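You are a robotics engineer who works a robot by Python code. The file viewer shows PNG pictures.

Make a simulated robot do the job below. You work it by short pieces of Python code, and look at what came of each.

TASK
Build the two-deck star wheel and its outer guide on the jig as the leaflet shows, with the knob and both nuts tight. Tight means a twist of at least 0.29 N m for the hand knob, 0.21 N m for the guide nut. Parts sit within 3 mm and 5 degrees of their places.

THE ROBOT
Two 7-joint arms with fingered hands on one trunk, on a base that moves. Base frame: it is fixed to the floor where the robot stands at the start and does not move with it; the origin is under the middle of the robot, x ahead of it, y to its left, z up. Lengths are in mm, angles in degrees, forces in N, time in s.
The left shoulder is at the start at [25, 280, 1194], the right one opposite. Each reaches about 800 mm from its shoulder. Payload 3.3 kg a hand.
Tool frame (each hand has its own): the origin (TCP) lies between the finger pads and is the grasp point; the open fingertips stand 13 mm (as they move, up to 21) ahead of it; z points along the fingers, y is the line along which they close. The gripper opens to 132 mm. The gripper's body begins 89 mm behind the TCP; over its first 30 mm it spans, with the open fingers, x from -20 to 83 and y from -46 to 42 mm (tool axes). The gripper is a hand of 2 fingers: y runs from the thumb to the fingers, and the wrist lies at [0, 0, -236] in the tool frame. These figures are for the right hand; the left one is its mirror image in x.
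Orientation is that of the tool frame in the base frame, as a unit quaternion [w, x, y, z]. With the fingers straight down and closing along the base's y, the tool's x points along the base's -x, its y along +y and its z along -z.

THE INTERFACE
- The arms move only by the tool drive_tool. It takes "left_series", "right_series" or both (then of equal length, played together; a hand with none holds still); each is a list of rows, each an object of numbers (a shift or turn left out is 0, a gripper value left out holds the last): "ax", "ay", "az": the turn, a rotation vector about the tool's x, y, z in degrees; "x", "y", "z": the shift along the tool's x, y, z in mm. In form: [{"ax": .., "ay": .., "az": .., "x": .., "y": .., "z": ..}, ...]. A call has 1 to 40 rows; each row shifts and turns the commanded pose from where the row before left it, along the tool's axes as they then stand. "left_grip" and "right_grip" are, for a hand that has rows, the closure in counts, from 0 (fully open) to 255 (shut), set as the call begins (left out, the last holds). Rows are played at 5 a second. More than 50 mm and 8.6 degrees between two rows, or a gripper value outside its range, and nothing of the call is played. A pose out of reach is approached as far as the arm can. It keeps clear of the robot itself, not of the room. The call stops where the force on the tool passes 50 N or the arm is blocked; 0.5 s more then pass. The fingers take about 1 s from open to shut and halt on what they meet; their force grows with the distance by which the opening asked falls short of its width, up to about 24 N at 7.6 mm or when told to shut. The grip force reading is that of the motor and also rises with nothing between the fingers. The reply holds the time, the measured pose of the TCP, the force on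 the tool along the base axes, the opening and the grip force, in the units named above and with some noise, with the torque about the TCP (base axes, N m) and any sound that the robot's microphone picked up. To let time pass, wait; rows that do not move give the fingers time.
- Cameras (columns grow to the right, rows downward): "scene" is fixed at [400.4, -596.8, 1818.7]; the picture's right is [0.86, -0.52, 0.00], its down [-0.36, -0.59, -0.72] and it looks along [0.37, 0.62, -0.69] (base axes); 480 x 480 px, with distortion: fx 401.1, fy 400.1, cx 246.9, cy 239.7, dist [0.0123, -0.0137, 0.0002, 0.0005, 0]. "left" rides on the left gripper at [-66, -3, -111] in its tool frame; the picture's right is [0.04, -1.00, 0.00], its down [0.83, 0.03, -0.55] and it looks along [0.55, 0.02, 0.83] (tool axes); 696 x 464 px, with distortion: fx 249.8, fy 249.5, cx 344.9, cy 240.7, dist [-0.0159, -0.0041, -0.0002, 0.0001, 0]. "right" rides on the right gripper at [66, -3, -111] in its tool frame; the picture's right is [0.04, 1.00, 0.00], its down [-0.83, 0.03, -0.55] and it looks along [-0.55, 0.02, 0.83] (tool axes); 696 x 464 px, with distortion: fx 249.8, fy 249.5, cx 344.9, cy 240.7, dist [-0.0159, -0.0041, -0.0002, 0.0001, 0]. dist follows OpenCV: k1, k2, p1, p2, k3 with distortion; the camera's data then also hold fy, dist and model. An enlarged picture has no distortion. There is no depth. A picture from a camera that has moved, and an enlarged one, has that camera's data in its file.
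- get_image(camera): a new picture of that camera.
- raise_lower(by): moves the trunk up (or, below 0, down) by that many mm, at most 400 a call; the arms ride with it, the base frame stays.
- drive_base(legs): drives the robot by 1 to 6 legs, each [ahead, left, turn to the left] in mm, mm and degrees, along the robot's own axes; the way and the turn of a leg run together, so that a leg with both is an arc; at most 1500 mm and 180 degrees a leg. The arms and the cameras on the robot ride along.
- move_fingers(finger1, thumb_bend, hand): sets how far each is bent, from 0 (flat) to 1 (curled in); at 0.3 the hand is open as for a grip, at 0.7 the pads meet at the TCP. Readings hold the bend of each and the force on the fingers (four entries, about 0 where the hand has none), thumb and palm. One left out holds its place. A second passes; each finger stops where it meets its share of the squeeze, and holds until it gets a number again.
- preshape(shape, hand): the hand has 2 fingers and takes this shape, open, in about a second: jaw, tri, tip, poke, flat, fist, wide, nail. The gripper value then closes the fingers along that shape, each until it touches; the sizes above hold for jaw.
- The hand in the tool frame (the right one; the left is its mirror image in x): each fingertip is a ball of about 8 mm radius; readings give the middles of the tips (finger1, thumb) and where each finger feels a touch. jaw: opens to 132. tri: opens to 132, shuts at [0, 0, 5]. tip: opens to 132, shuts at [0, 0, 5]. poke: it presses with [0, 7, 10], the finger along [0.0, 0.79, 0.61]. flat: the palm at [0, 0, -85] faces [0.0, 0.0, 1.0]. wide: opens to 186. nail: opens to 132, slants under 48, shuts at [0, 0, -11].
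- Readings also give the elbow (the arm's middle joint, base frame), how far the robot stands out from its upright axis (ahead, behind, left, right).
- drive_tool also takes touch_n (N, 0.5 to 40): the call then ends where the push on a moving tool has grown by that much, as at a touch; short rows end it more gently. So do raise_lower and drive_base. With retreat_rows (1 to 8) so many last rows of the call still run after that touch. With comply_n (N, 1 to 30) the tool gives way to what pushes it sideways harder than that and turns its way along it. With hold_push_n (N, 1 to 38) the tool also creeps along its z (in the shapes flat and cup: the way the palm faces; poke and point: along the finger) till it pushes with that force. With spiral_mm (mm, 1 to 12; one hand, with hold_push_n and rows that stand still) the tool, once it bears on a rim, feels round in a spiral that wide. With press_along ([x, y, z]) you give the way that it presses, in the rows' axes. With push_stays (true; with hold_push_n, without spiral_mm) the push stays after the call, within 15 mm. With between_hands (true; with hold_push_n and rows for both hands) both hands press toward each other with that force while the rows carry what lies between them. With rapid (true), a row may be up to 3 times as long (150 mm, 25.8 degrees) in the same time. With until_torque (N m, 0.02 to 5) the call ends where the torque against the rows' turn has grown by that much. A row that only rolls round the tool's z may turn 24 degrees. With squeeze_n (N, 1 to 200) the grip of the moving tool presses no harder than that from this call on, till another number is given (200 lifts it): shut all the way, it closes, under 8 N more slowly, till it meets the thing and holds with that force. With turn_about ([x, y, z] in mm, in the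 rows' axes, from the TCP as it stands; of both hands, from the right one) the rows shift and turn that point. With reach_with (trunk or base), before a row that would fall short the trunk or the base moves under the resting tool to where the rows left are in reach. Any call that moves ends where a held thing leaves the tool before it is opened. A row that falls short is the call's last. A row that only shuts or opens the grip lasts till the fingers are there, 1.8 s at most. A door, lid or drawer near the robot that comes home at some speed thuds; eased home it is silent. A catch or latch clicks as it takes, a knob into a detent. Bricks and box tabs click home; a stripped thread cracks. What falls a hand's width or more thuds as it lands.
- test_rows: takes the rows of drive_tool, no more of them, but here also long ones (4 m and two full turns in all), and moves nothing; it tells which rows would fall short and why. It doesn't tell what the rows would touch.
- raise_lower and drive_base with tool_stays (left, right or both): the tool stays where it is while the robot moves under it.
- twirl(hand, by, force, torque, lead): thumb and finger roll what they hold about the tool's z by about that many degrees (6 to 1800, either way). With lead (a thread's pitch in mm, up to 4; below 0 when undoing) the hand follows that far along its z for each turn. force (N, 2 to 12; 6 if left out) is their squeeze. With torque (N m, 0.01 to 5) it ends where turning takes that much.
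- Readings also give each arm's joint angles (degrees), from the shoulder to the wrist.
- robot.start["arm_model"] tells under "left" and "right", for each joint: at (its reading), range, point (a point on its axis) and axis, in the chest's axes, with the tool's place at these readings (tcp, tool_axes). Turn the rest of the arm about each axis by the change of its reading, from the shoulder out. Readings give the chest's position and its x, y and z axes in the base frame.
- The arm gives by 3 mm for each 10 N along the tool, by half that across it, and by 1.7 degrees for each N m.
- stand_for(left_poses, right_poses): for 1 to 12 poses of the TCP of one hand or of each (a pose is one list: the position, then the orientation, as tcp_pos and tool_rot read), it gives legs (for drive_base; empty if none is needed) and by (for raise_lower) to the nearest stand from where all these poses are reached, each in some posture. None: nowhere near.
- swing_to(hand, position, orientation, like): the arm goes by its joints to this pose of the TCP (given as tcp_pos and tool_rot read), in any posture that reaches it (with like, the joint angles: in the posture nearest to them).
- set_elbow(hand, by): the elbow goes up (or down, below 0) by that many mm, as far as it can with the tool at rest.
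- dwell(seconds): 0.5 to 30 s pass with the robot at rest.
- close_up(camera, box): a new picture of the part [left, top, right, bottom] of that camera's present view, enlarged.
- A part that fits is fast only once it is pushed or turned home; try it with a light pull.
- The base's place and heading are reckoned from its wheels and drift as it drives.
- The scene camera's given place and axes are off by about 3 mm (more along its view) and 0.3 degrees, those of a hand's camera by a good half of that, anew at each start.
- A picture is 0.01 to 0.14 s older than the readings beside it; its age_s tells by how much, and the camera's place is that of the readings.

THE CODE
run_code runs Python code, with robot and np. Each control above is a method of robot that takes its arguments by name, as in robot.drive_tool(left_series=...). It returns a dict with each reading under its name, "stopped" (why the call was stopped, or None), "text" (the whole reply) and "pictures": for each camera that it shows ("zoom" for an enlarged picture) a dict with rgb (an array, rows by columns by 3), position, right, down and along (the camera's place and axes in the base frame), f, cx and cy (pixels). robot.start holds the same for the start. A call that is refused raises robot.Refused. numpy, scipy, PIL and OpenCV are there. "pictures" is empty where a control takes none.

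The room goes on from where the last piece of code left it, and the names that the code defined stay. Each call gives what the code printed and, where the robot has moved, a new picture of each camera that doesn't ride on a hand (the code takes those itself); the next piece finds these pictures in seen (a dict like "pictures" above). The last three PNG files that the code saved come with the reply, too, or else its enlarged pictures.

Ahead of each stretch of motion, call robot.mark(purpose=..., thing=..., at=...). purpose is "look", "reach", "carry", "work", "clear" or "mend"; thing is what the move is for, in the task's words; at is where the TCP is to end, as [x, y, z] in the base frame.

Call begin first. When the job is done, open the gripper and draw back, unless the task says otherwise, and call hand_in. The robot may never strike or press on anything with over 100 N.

Request:
begin()

```text
The code runs in /workdir/runs/start0.
t: 0.0
left_tcp_pos: [390.4, 122.1, 1041.2]
left_tool_rot: [0.0, 0.0, 1.0, 0.0]
left_force: [0.2, -0.8, 0.2]
left_torque: [0.04, 0.04, 0.0]
left_gripper_width: 131.9
left_grip_force: 0.1
left_shape: jaw
left_bend: [0.3, 0.3]
left_finger forces: [0.0, 0.0, 0.0, 0.0, 0.0, 0.0]
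left_fingertips: [[-0.2, 74.2, 5.1], [-0.4, -75.2, 4.2]]
left_joint angles: [127.4, 9.1, -108.2, 91.6, -77.2, 34.9, -99.2]
left_elbow: [269.4, 297.6, 1358.3]
right_tcp_pos: [375.4, -164.2, 1100.7]
right_tool_rot: [-0.001, 0.0, 1.0, 0.0]
right_force: [-0.1, 0.5, 0.5]
right_torque: [-0.02, -0.02, 0.01]
right_gripper_width: 131.9
right_grip_force: 0.1
right_shape: jaw
right_bend: [0.3, 0.3]
right_finger forces: [0.1, 0.1, 0.0, 0.0, 0.0, 0.0]
right_fingertips: [[-0.8, 74.3, 5.0], [0.1, -74.4, 4.9]]
right_joint angles: [135.7, 15.5, -107.1, 94.2, -83.7, 41.7, 74.5]
right_elbow: [238.4, -335.7, 1384.6]
trunk travel left (down, up): [-475.0, 286.0]
robot x, y, heading: [-1.8, 2.7, -0.2]
stands out: [482.0, 280.0, 361.0, 396.0]
chest position: [10.2, -0.1, 1193.6]
chest axes: [[0.9996, 0.0, -0.0298], [0.0, 1.0, 0.0002], [0.0298, -0.0002, 0.9996]]
at 0 s; pictures: scene
```

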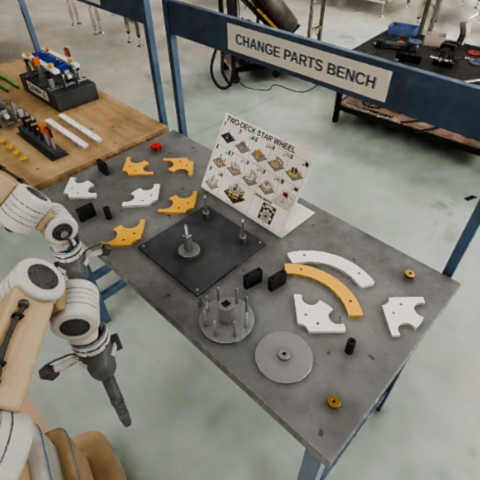

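```python
from PIL import Image
import cv2
def save(p,name):
    Image.fromarray(np.asarray(p['rgb']).astype(np.uint8)).save(name)
r=robot.close_up(camera='scene',box=[195,105,325,235])
print(r.keys()); z=r['pictures']['zoom']; print({k:(v if k!='rgb' else v.shape) for k,v in z.items()})
save(z,'leaf.png')
print({k:(v if k!='pictures' else None) for k,v in robot.start.items()})
```

```text
dict_keys(['stopped', 'text', '3.69 times; it has an f, cx and cy of its own', 'pictures'])
{'position': array([ 400.4, -596.8, 1818.7]), 'right': array([ 0.8561, -0.5168,  0.    ]), 'down': array([-0.3566, -0.5907, -0.7238]), 'along': array([ 0.374 ,  0.6196, -0.69  ]), 'f': 1479.0, 'cx': 191.8, 'cy': 497.3, 'age_s': 0.06, 'rgb': (480, 480, 3)}
{'stopped': None, 'text': 't: 0.0\nleft_tcp_pos: [390.4, 122.1, 1041.2]\nleft_tool_rot: [0.0, 0.0, 1.0, 0.0]\nleft_force: [0.2, -0.8, 0.2]\nleft_torque: [0.04, 0.04, 0.0]\nleft_gripper_width: 131.9\nleft_grip_force: 0.1\nleft_shape: jaw\nleft_bend: [0.3, 0.3]\nleft_finger forces: [0.0, 0.0, 0.0, 0.0, 0.0, 0.0]\nleft_fingertips: [[-0.2, 74.2, 5.1], [-0.4, -75.2, 4.2]]\nleft_joint angles: [127.4, 9.1, -108.2, 91.6, -77.2, 34.9, -99.2]\nleft_elbow: [269.4, 297.6, 1358.3]\nright_tcp_pos: [375.4, -164.2, 1100.7]\nright_tool_rot: [-0.001, 0.0, 1.0, 0.0]\nright_force: [-0.1, 0.5, 0.5]\nright_torque: [-0.02, -0.02, 0.01]\nright_gripper_width: 131.9\nright_grip_force: 0.1\nright_shape: jaw\nright_bend: [0.3, 0.3]\nright_finger forces: [0.1, 0.1, 0.0, 0.0, 0.0, 0.0]\nright_fingertips: [[-0.8, 74.3, 5.0], [0.1, -74.4, 4.9]]\nright_joint angles: [135.7, 15.5, -107.1, 94.2, -83.7, 41.7, 74.5]\nright_elbow: [238.4, -335.7, 1384.6]\ntrunk travel left (down, up): [-475.0, 286.0]\nrobot x, y, heading: [-1.8, 2.7, -0.2]\nstands out: [482.0, 280.0, 361.0, 396.0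]\nchest position: [10.2, -0.1, 1193.6]\nchest axes: [[0.9996, 0.0, -0.0298], [0.0, 1.0, 0.0002], [0.0298, -0.0002, 0.9996]]', 't': 0.0, 'left_tcp_pos': [390.4, 122.1, 1041.2], 'left_tool_rot': [0.0, 0.0, 1.0, 0.0], 'left_force': [0.2, -0.8, 0.2], 'left_torque': [0.04, 0.04, 0.0], 'left_gripper_width': 131.9, 'left_grip_force': 0.1, 'left_shape': 'jaw', 'left_bend': [0.3, 0.3], 'left_finger forces': [0.0, 0.0, 0.0, 0.0, 0.0, 0.0], 'left_fingertips': [[-0.2, 74.2, 5.1], [-0.4, -75.2, 4.2]], 'left_joint angles': [127.4, 9.1, -108.2, 91.6, -77.2, 34.9, -99.2], 'left_elbow': [269.4, 297.6, 1358.3], 'right_tcp_pos': [375.4, -164.2, 1100.7], 'right_tool_rot': [-0.001, 0.0, 1.0, 0.0], 'right_force': [-0.1, 0.5, 0.5], 'right_torque': [-0.02, -0.02, 0.01], 'right_gripper_width': 131.9, 'right_grip_force': 0.1, 'right_shape': 'jaw', 'right_bend': [0.3, 0.3], 'right_finger forces': [0.1, 0.1, 0.0, 0.0, 0.0, 0.0], 'right_fingertips': [[-0.8, 74.3, 5.0], [0.1, -74.4, 4.9]], 'right_joint angles': [135.7, 15.5, -107.1, 94.2, -83.7, 41.7, 74.5], 'right_elbow': [238.4, -335.7, 1384.6], 'trunk travel left (down, up)': [-475.0, 286.0], 'robot x, y, heading': [-1.8, 2.7, -0.2], 'stands out': [482.0, 280.0, 361.0, 396.0], 'chest position': [10.2, -0.1, 1193.6], 'chest axes': [[0.9996, 0.0, -0.0298], [0.0, 1.0, 0.0002], [0.0298, -0.0002, 0.9996]], 'pictures': None, 'arm_model': {'left': {'at': [127.42, 9.05, -108.22, 91.58, -77.16, 34.91, -99.23], 'range': [[-66.0, 170.0], [-23.0, 147.0], [-147.0, 147.0], [2.0, 144.0], [-84.0, 84.0], [-115.0, 115.0], [-172.0, 172.0]], 'point': [[15.3, 214.4, 0.8], [15.3, 280.5, 0.8], [83.6, 294.2, 53.5], [251.8, 299.8, 172.0], [331.1, 116.9, 154.8], [373.0, 123.4, 98.1], [374.8, 123.4, 43.1]], 'axis': [[0.0, -1.0, 0.0002], [-0.6108, 0.0002, 0.7918], [-0.7819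, -0.1574, -0.6031], [0.5412, 0.3087, -0.7822], [-0.7902, -0.1315, -0.5986], [-0.1601, 0.9871, -0.0054], [-0.0329, 0.0002, 0.9995]], 'slides': [False, False, False, False, False, False, False], 'tcp': [380.8, 123.4, -138.1], 'tool_axes': [[-0.9995, 0.0002, -0.0329], [0.0002, 1.0, -0.0002], [0.0329, -0.0002, -0.9995]]}, 'right': {'at': [135.71, 15.51, -107.07, 94.22, -83.7, 41.73, 74.52], 'range': [[-66.0, 170.0], [-23.0, 147.0], [-147.0, 147.0], [2.0, 144.0], [-84.0, 84.0], [-115.0, 115.0], [-172.0, 172.0]], 'point': [[15.3, -213.9, 0.9], [15.3, -280.0, 0.9], [73.9, -303.3, 61.4], [221.5, -331.7, 202.0], [308.2, -151.6, 207.3], [355.3, -164.2, 156.0], [357.1, -164.2, 101.0]], 'axis': [[0.0, -1.0, 0.0002], [0.7185, -0.0001, -0.6955], [0.6701, -0.2673, 0.6924], [-0.6323, 0.2831, 0.7212], [0.697, -0.1987, 0.689], [0.267, 0.9637, 0.0079], [0.0328, -0.0009, -0.9995]], 'slides': [False, False, False, False, False, False, False], 'tcp': [363.1, -164.4, -80.2], 'tool_axes': [[-0.9995, 0.0001, -0.0328], [0.0002, 1.0, -0.0009], [0.0328, -0.0009, -0.9995]]}}}
at 0 s; pictures: leaf.png
```

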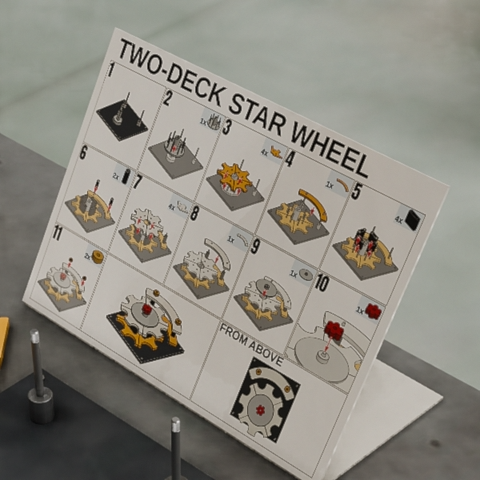

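```python
def zoom(box,name=None,cam='scene',scale=2):
    z=robot.close_up(camera=cam,box=[float(b) for b in box])['pictures']['zoom']
    if name:
        im=Image.fromarray(np.asarray(z['rgb']).astype(np.uint8))
        im=im.resize((int(im.width*scale),int(im.height*scale)),Image.LANCZOS); im.save(name)
    return z
zoom([200,115,265,180],'a.png');zoom([250,130,315,195],'b.png');zoom([235,170,300,235],'c.png')
```

```text
at 0 s; pictures: a.png, b.png, c.png
```

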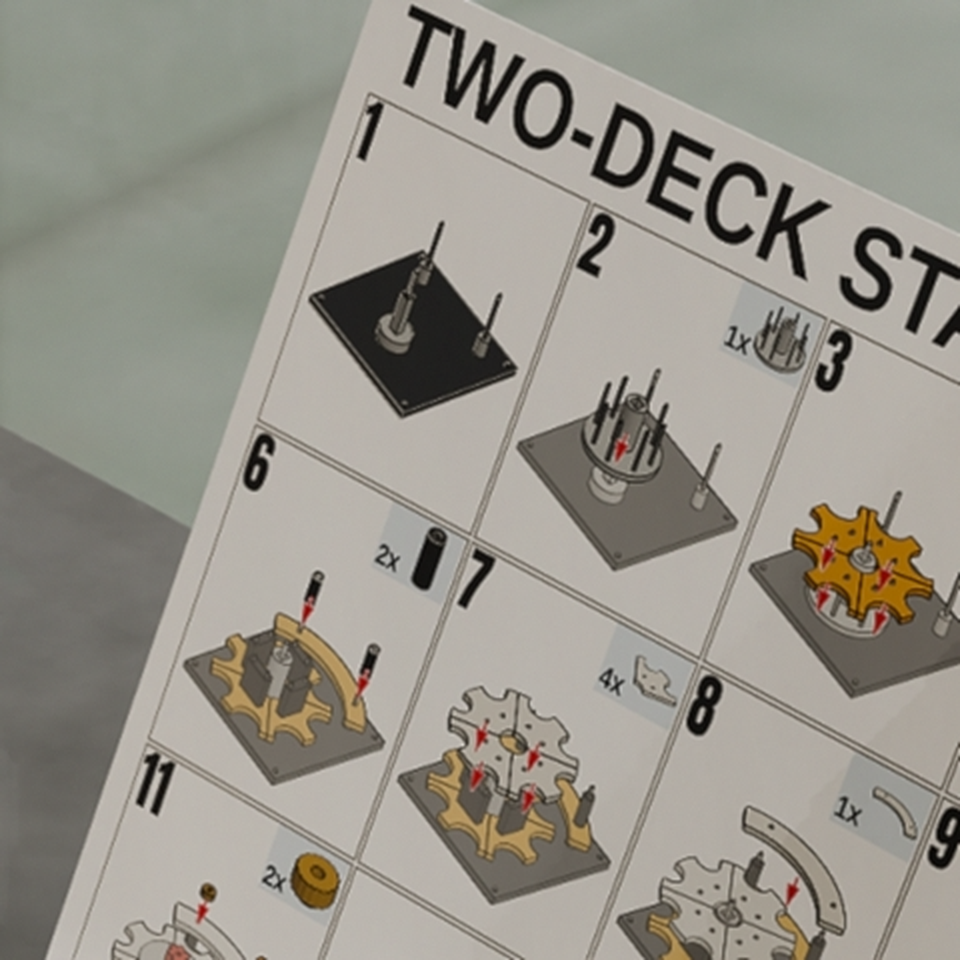

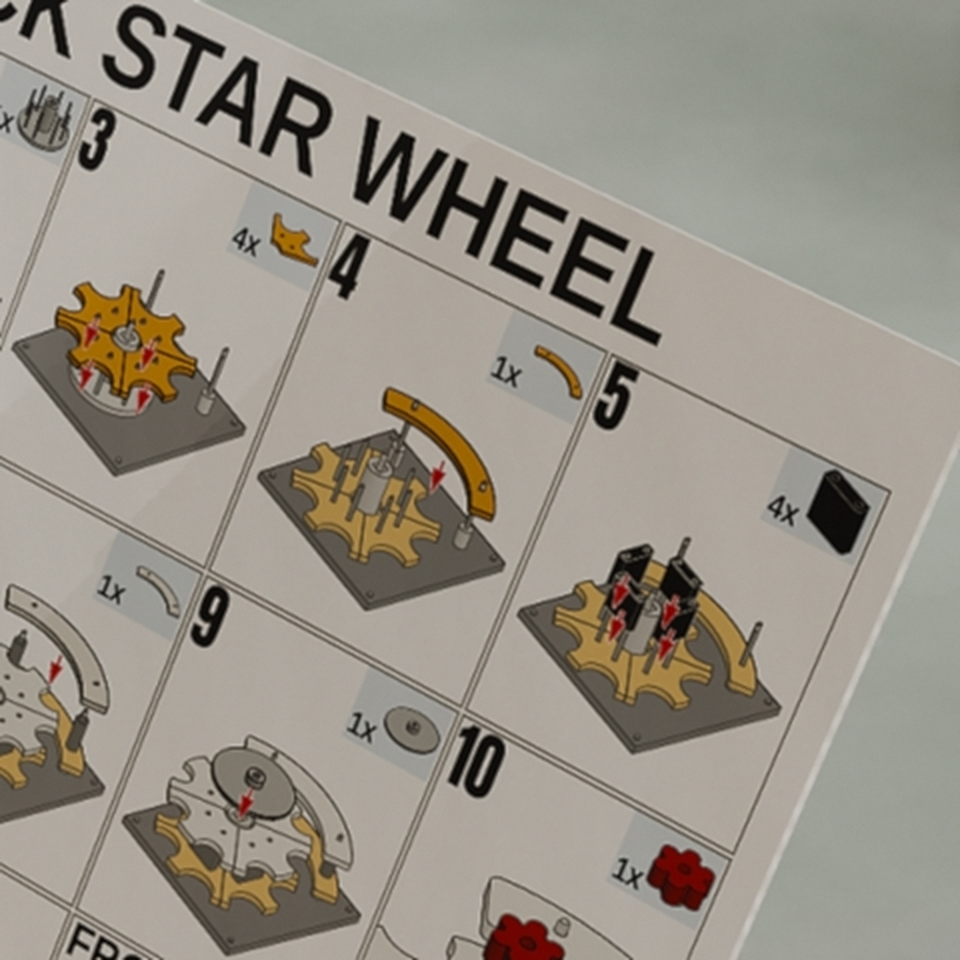

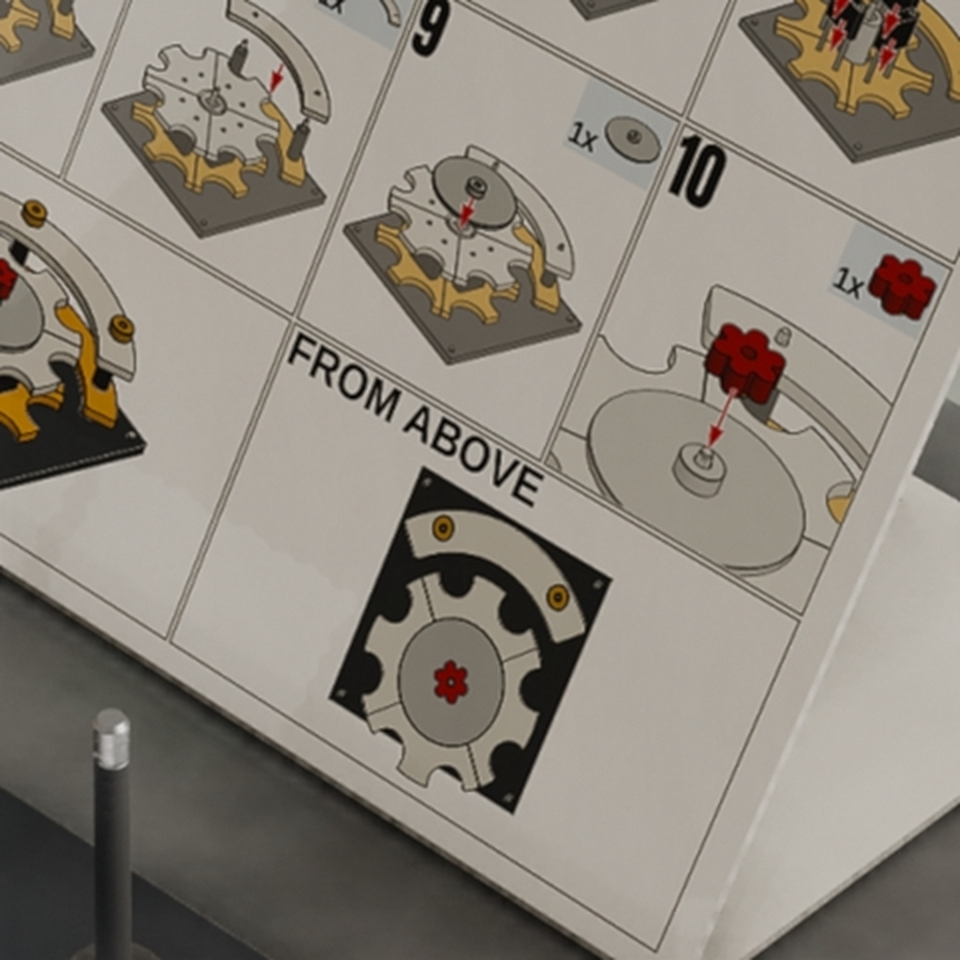

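```python
zoom([195,160,260,225],'a.png');zoom([50,130,210,290],'b.png');zoom([130,180,290,340],'c.png')
```

```text
at 0 s; pictures: a.png, b.png, c.png
```

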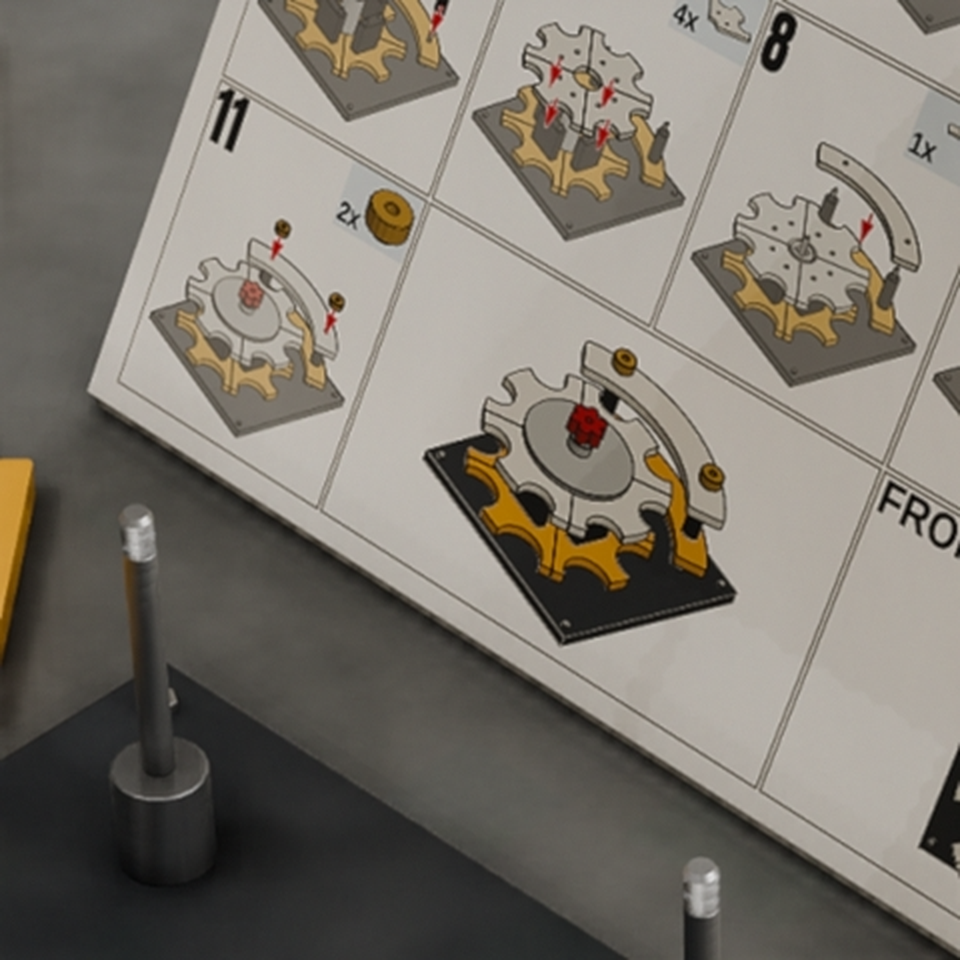

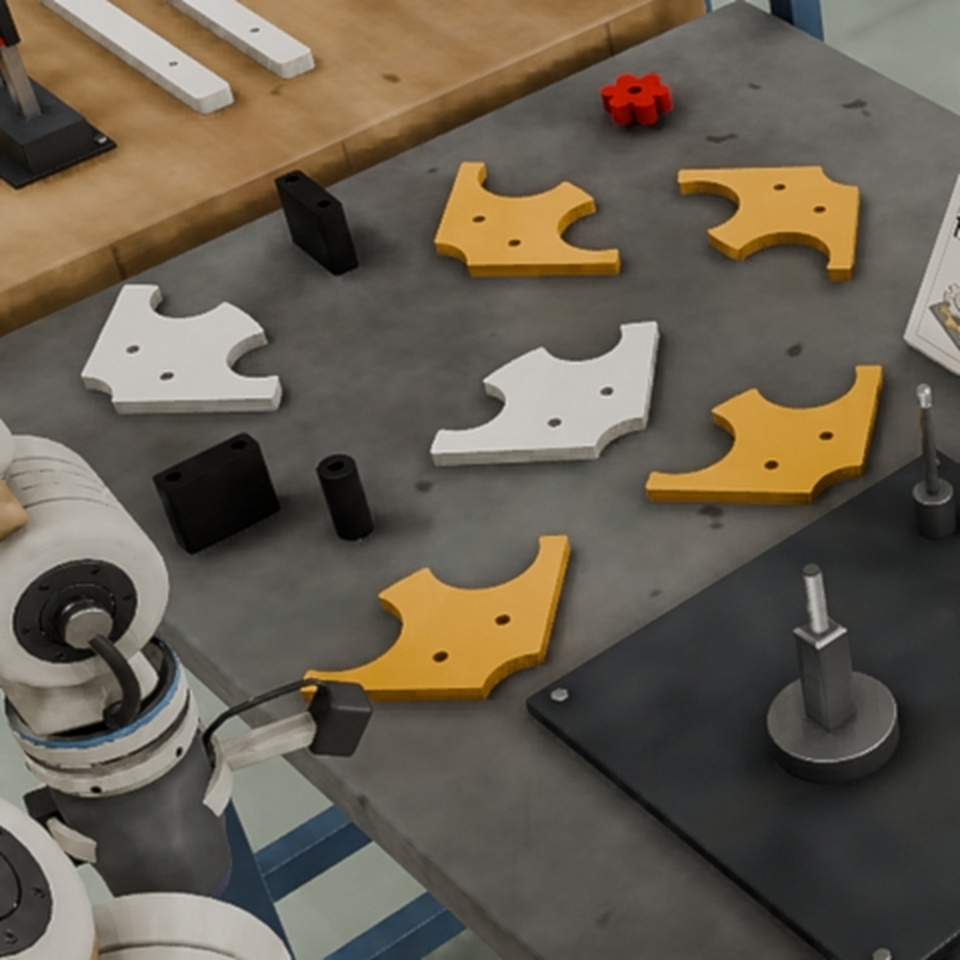

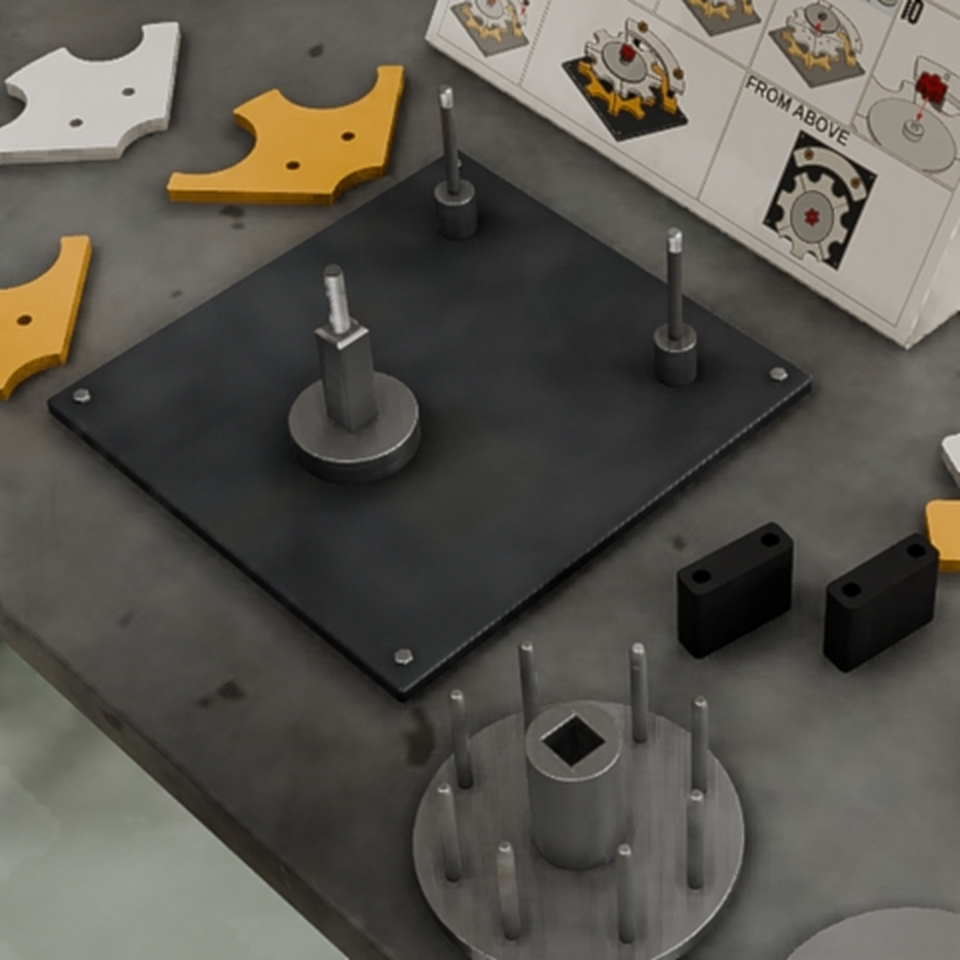

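```python
zoom([190,272,270,352],'a.png');zoom([240,230,440,430],'b.png');zoom([160,200,240,280],'c.png')
```

```text
at 0 s; pictures: a.png, b.png, c.png
```

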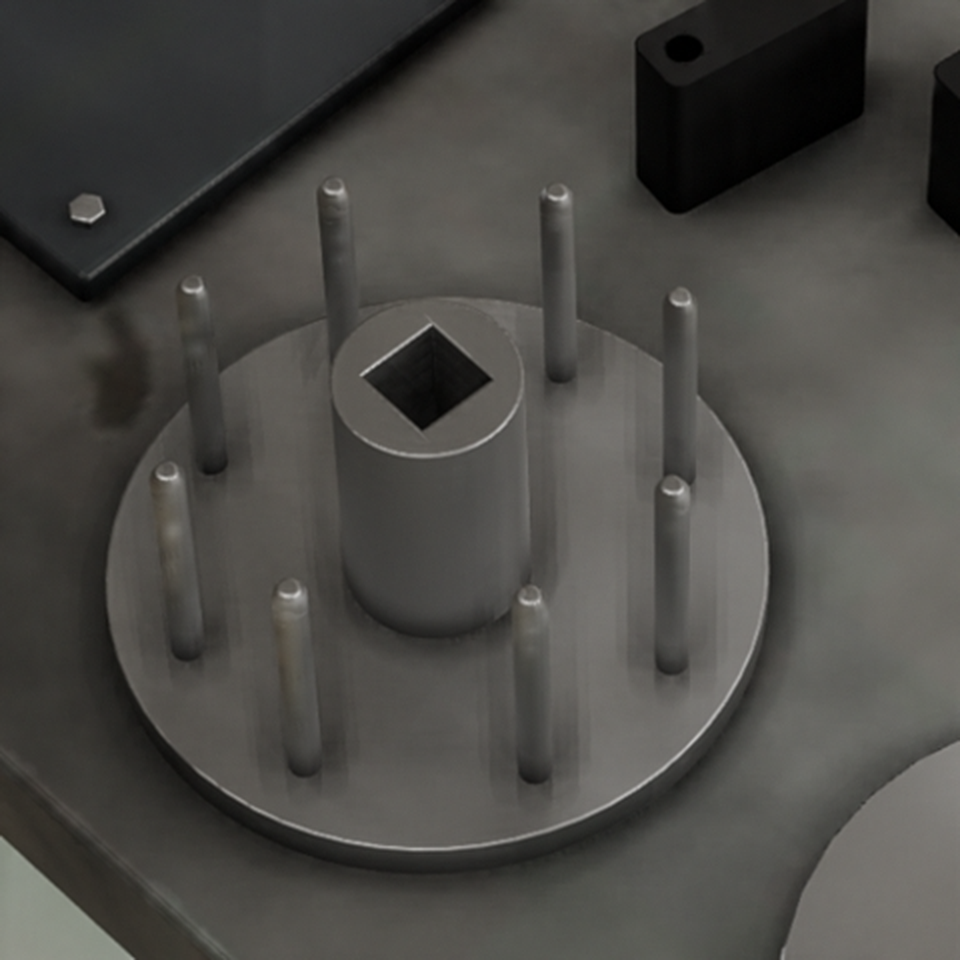

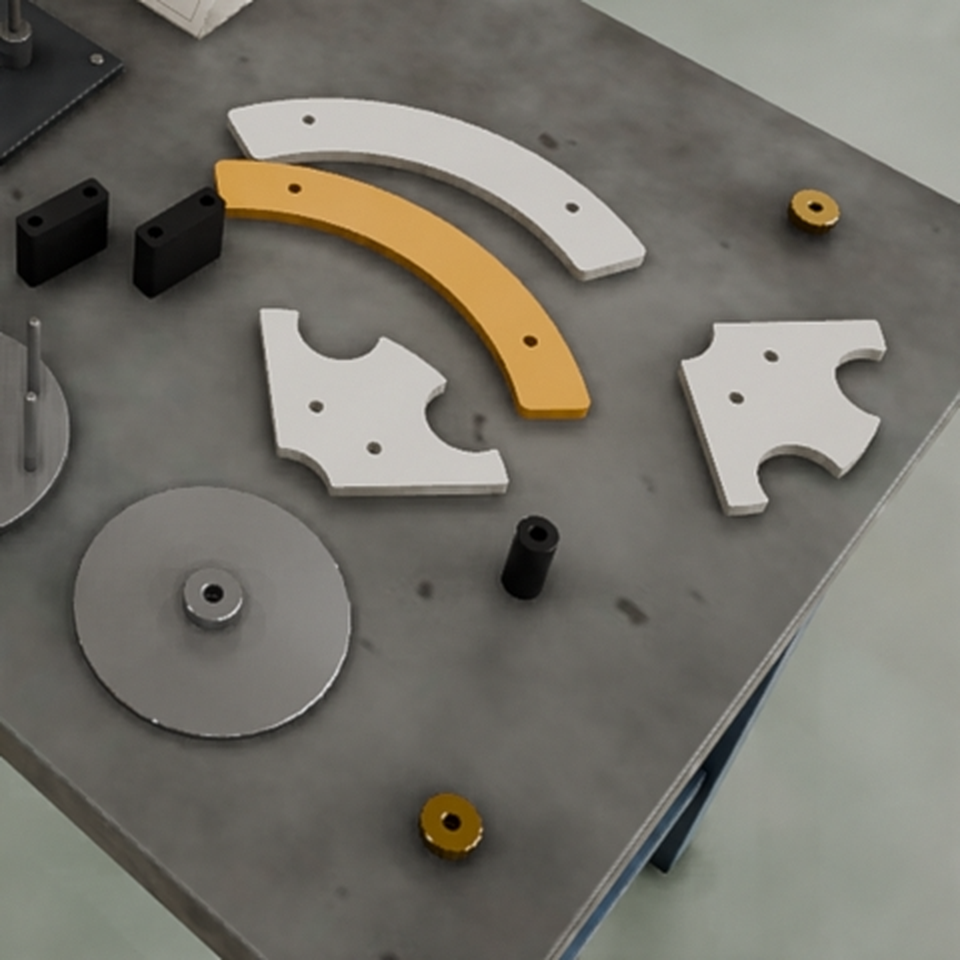

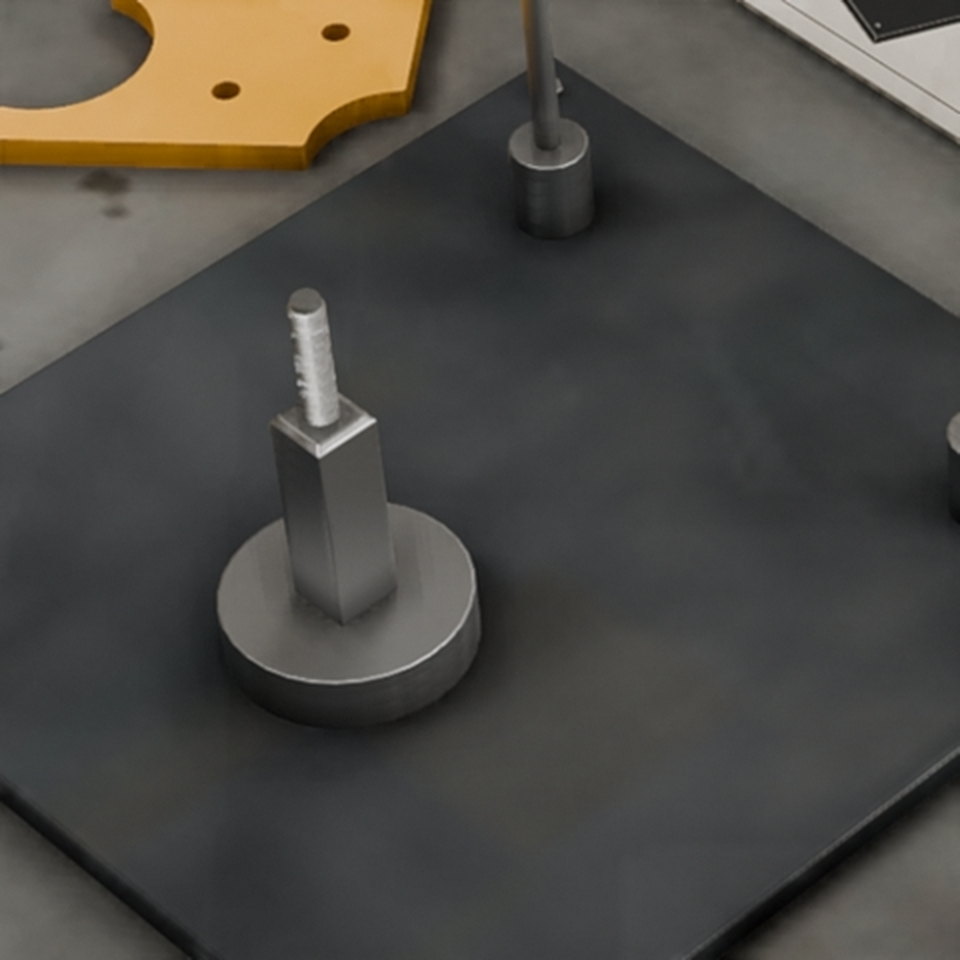

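```python
P0={}
for c in ['left','right']:
    r=robot.get_image(camera=c); P0[c]=r['pictures'][c]
    print({k:(v if k!='rgb' else v.shape) for k,v in P0[c].items()})
    Image.fromarray(P0[c]['rgb']).resize((1392,928),Image.LANCZOS).save(c+'.png')
r=robot.get_image(camera='scene');P0['scene']=r['pictures']['scene'];print({k:(v if k!='rgb' else v.shape) for k,v in P0['scene'].items()})
```

```text
{'position': array([ 457.5,  119.7, 1153.2]), 'right': array([-4.120e-02, -9.992e-01,  3.000e-04]), 'down': array([-0.8321,  0.0345,  0.5534]), 'along': array([-0.553 ,  0.0225, -0.8328]), 'f': 249.8, 'cx': 344.9, 'cy': 240.7, 'fy': 249.5, 'dist': array([-0.0159, -0.0041, -0.0002,  0.0001,  0.    ]), 'model': 'radial', 'age_s': 0.031, 'rgb': (464, 696, 3)}
{'position': array([ 308.8, -169.5, 1213.3]), 'right': array([-4.000e-02,  9.992e-01, -2.000e-04]), 'down': array([0.8325, 0.0335, 0.553 ]), 'along': array([ 0.5526,  0.0219, -0.8332]), 'f': 249.8, 'cx': 344.9, 'cy': 240.7, 'fy': 249.5, 'dist': array([-0.0159, -0.0041, -0.0002,  0.0001,  0.    ]), 'model': 'radial', 'age_s': 0.051, 'rgb': (464, 696, 3)}
{'position': array([ 400.4, -596.8, 1818.7]), 'right': array([ 0.8561, -0.5168,  0.    ]), 'down': array([-0.3566, -0.5907, -0.7238]), 'along': array([ 0.374 ,  0.6196, -0.69  ]), 'f': 401.1, 'cx': 246.9, 'cy': 239.7, 'fy': 400.1, 'dist': array([ 0.0123, -0.0137,  0.0002,  0.0005,  0.    ]), 'model': 'radial', 'age_s': 0.06, 'rgb': (480, 480, 3)}
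at 0 s; pictures: left.png, right.png
```

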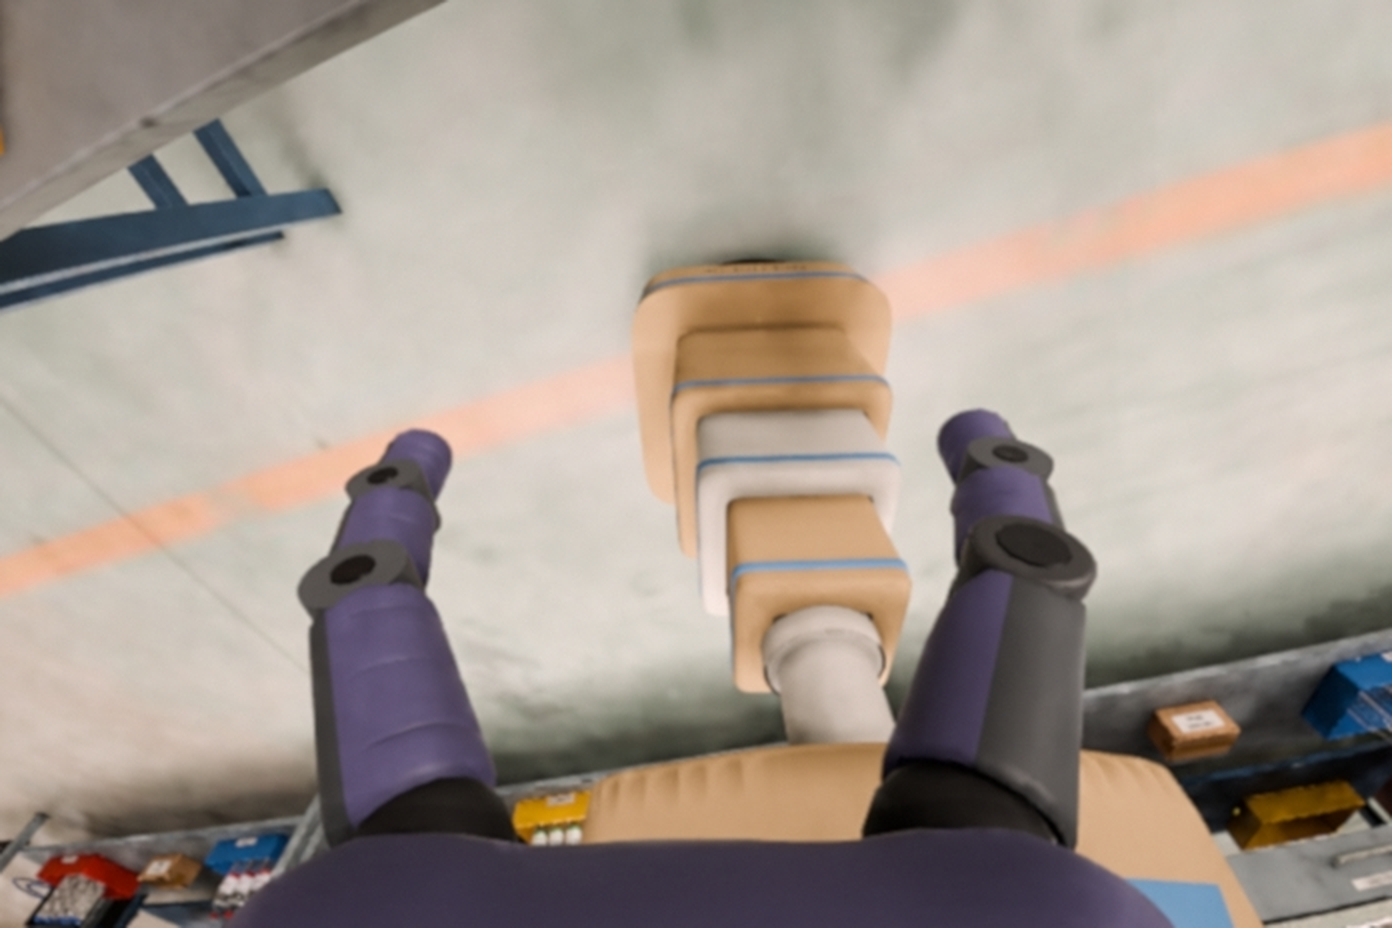

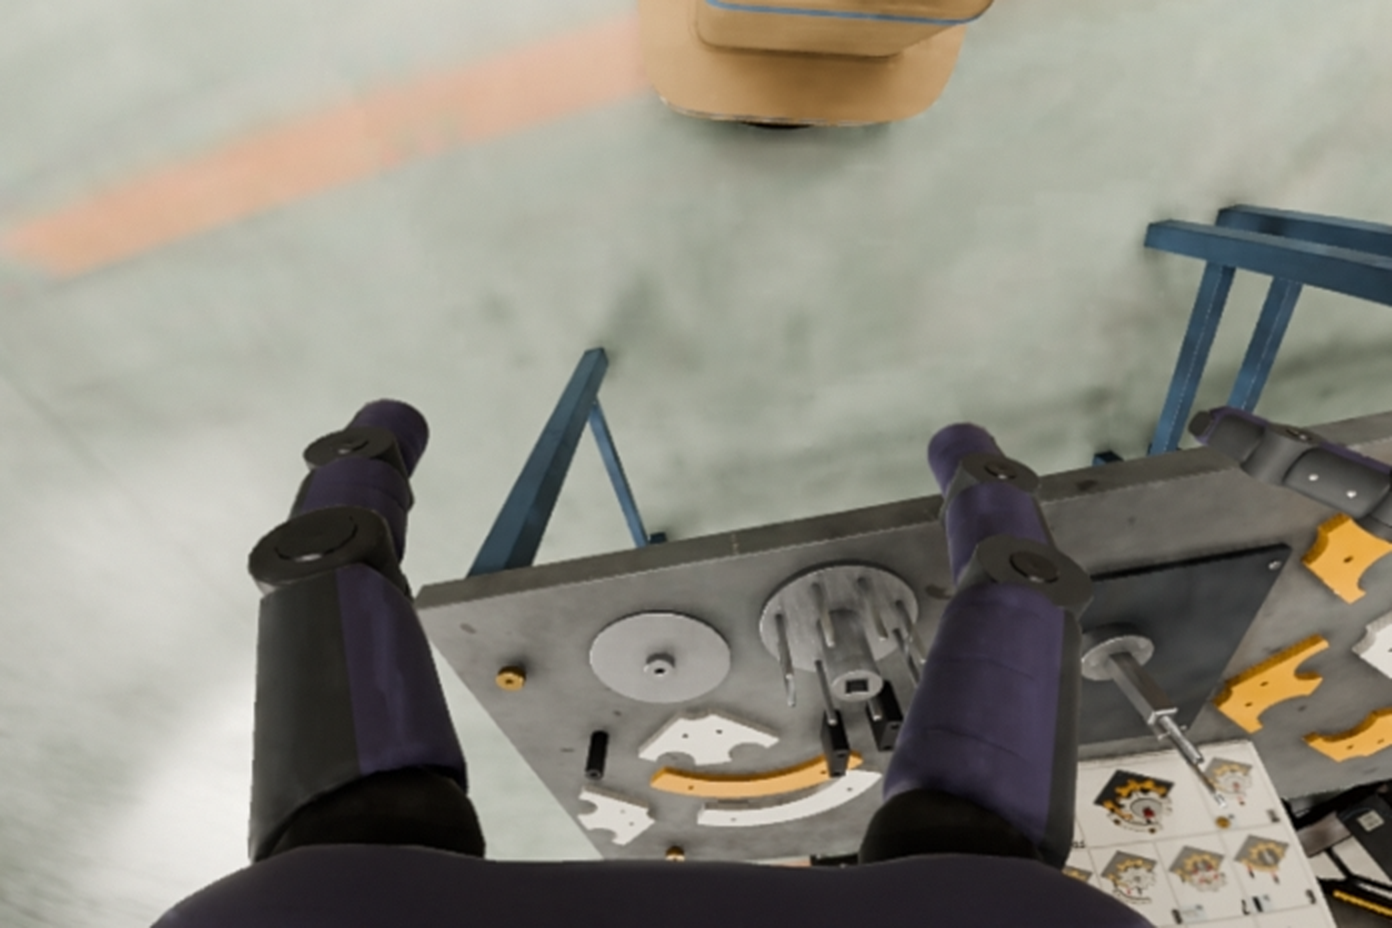

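```python
import pickle, json
from scipy.spatial.transform import Rotation as Rot
from scipy.optimize import least_squares
np.set_printoptions(precision=2,suppress=True,linewidth=160)
def camK(p):
    return np.array([[p['f'],0,p['cx']],[0,p.get('fy',p['f']),p['cy']],[0,0,1.]]), np.array(p.get('dist',np.zeros(5)),float)
def camR(p):
    R=np.array([p['right'],p['down'],p['along']],float)
    U,S,Vt=np.linalg.svd(R); return U@Vt
def ray(p,uv):
    K,D=camK(p); uv=np.array(uv,float).reshape(-1,1,2)
    n=cv2.undistortPoints(uv,K,D).reshape(-1,2)
    d=np.c_[n,np.ones(len(n))]@camR(p); d/=np.linalg.norm(d,axis=1)[:,None]
    return d if len(d)>1 else d[0]
def proj(p,X):
    K,D=camK(p); X=np.array(X,float); one=X.ndim==1; X=X.reshape(-1,3)
    c=(X-p['position'])@camR(p).T
    uv=cv2.projectPoints(c,np.zeros(3),np.zeros(3),K,D)[0].reshape(-1,2)
    return uv[0] if one else uv
def onz(p,uv,z):
    d=ray(p,uv); o=np.array(p['position'],float)
    if d.ndim==1: return o+d*(z-o[2])/d[2]
    return o+d*((z-o[2])/d[:,2])[:,None]
def tri(obs):
    A=np.zeros((3,3));b=np.zeros(3);L=[]
    for p,uv in obs:
        d=ray(p,uv);M=np.eye(3)-np.outer(d,d);A+=M;b+=M@p['position'];L.append((M,p['position']))
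    X=np.linalg.solve(A,b); return X,[round(float(np.linalg.norm(M@(X-o))),2) for M,o in L]
def up(z,s=2):
    # picture as saved (scaled by s)
    q=dict(z); q['rgb']=np.array(Image.fromarray(z['rgb']).resize((int(z['rgb'].shape[1]*s),int(z['rgb'].shape[0]*s)),Image.LANCZOS))
    q['f']=z['f']*s;q['cx']=(z['cx']+.5)*s-.5;q['cy']=(z['cy']+.5)*s-.5
    if 'fy' in z:q['fy']=z['fy']*s
    return q
def Z(cam,box,name=None,s=2):
    z=robot.close_up(camera=cam,box=[float(b) for b in box])['pictures']['zoom']
    q=up(z,s)
    if name: Image.fromarray(q['rgb']).save(name)
    return q
R1=Z('right',[230,270,380,420],'a.png');R2=Z('right',[360,270,476,386],'b.png');R3=Z('right',[520,250,696,420],'c.png')
print(R1['rgb'].shape,R1['f'],R1['cx'],R1['cy'])
```

```text
(920, 1392, 3) 1502.6 940.5 -176.3
at 0 s; pictures: a.png, b.png, c.png
```

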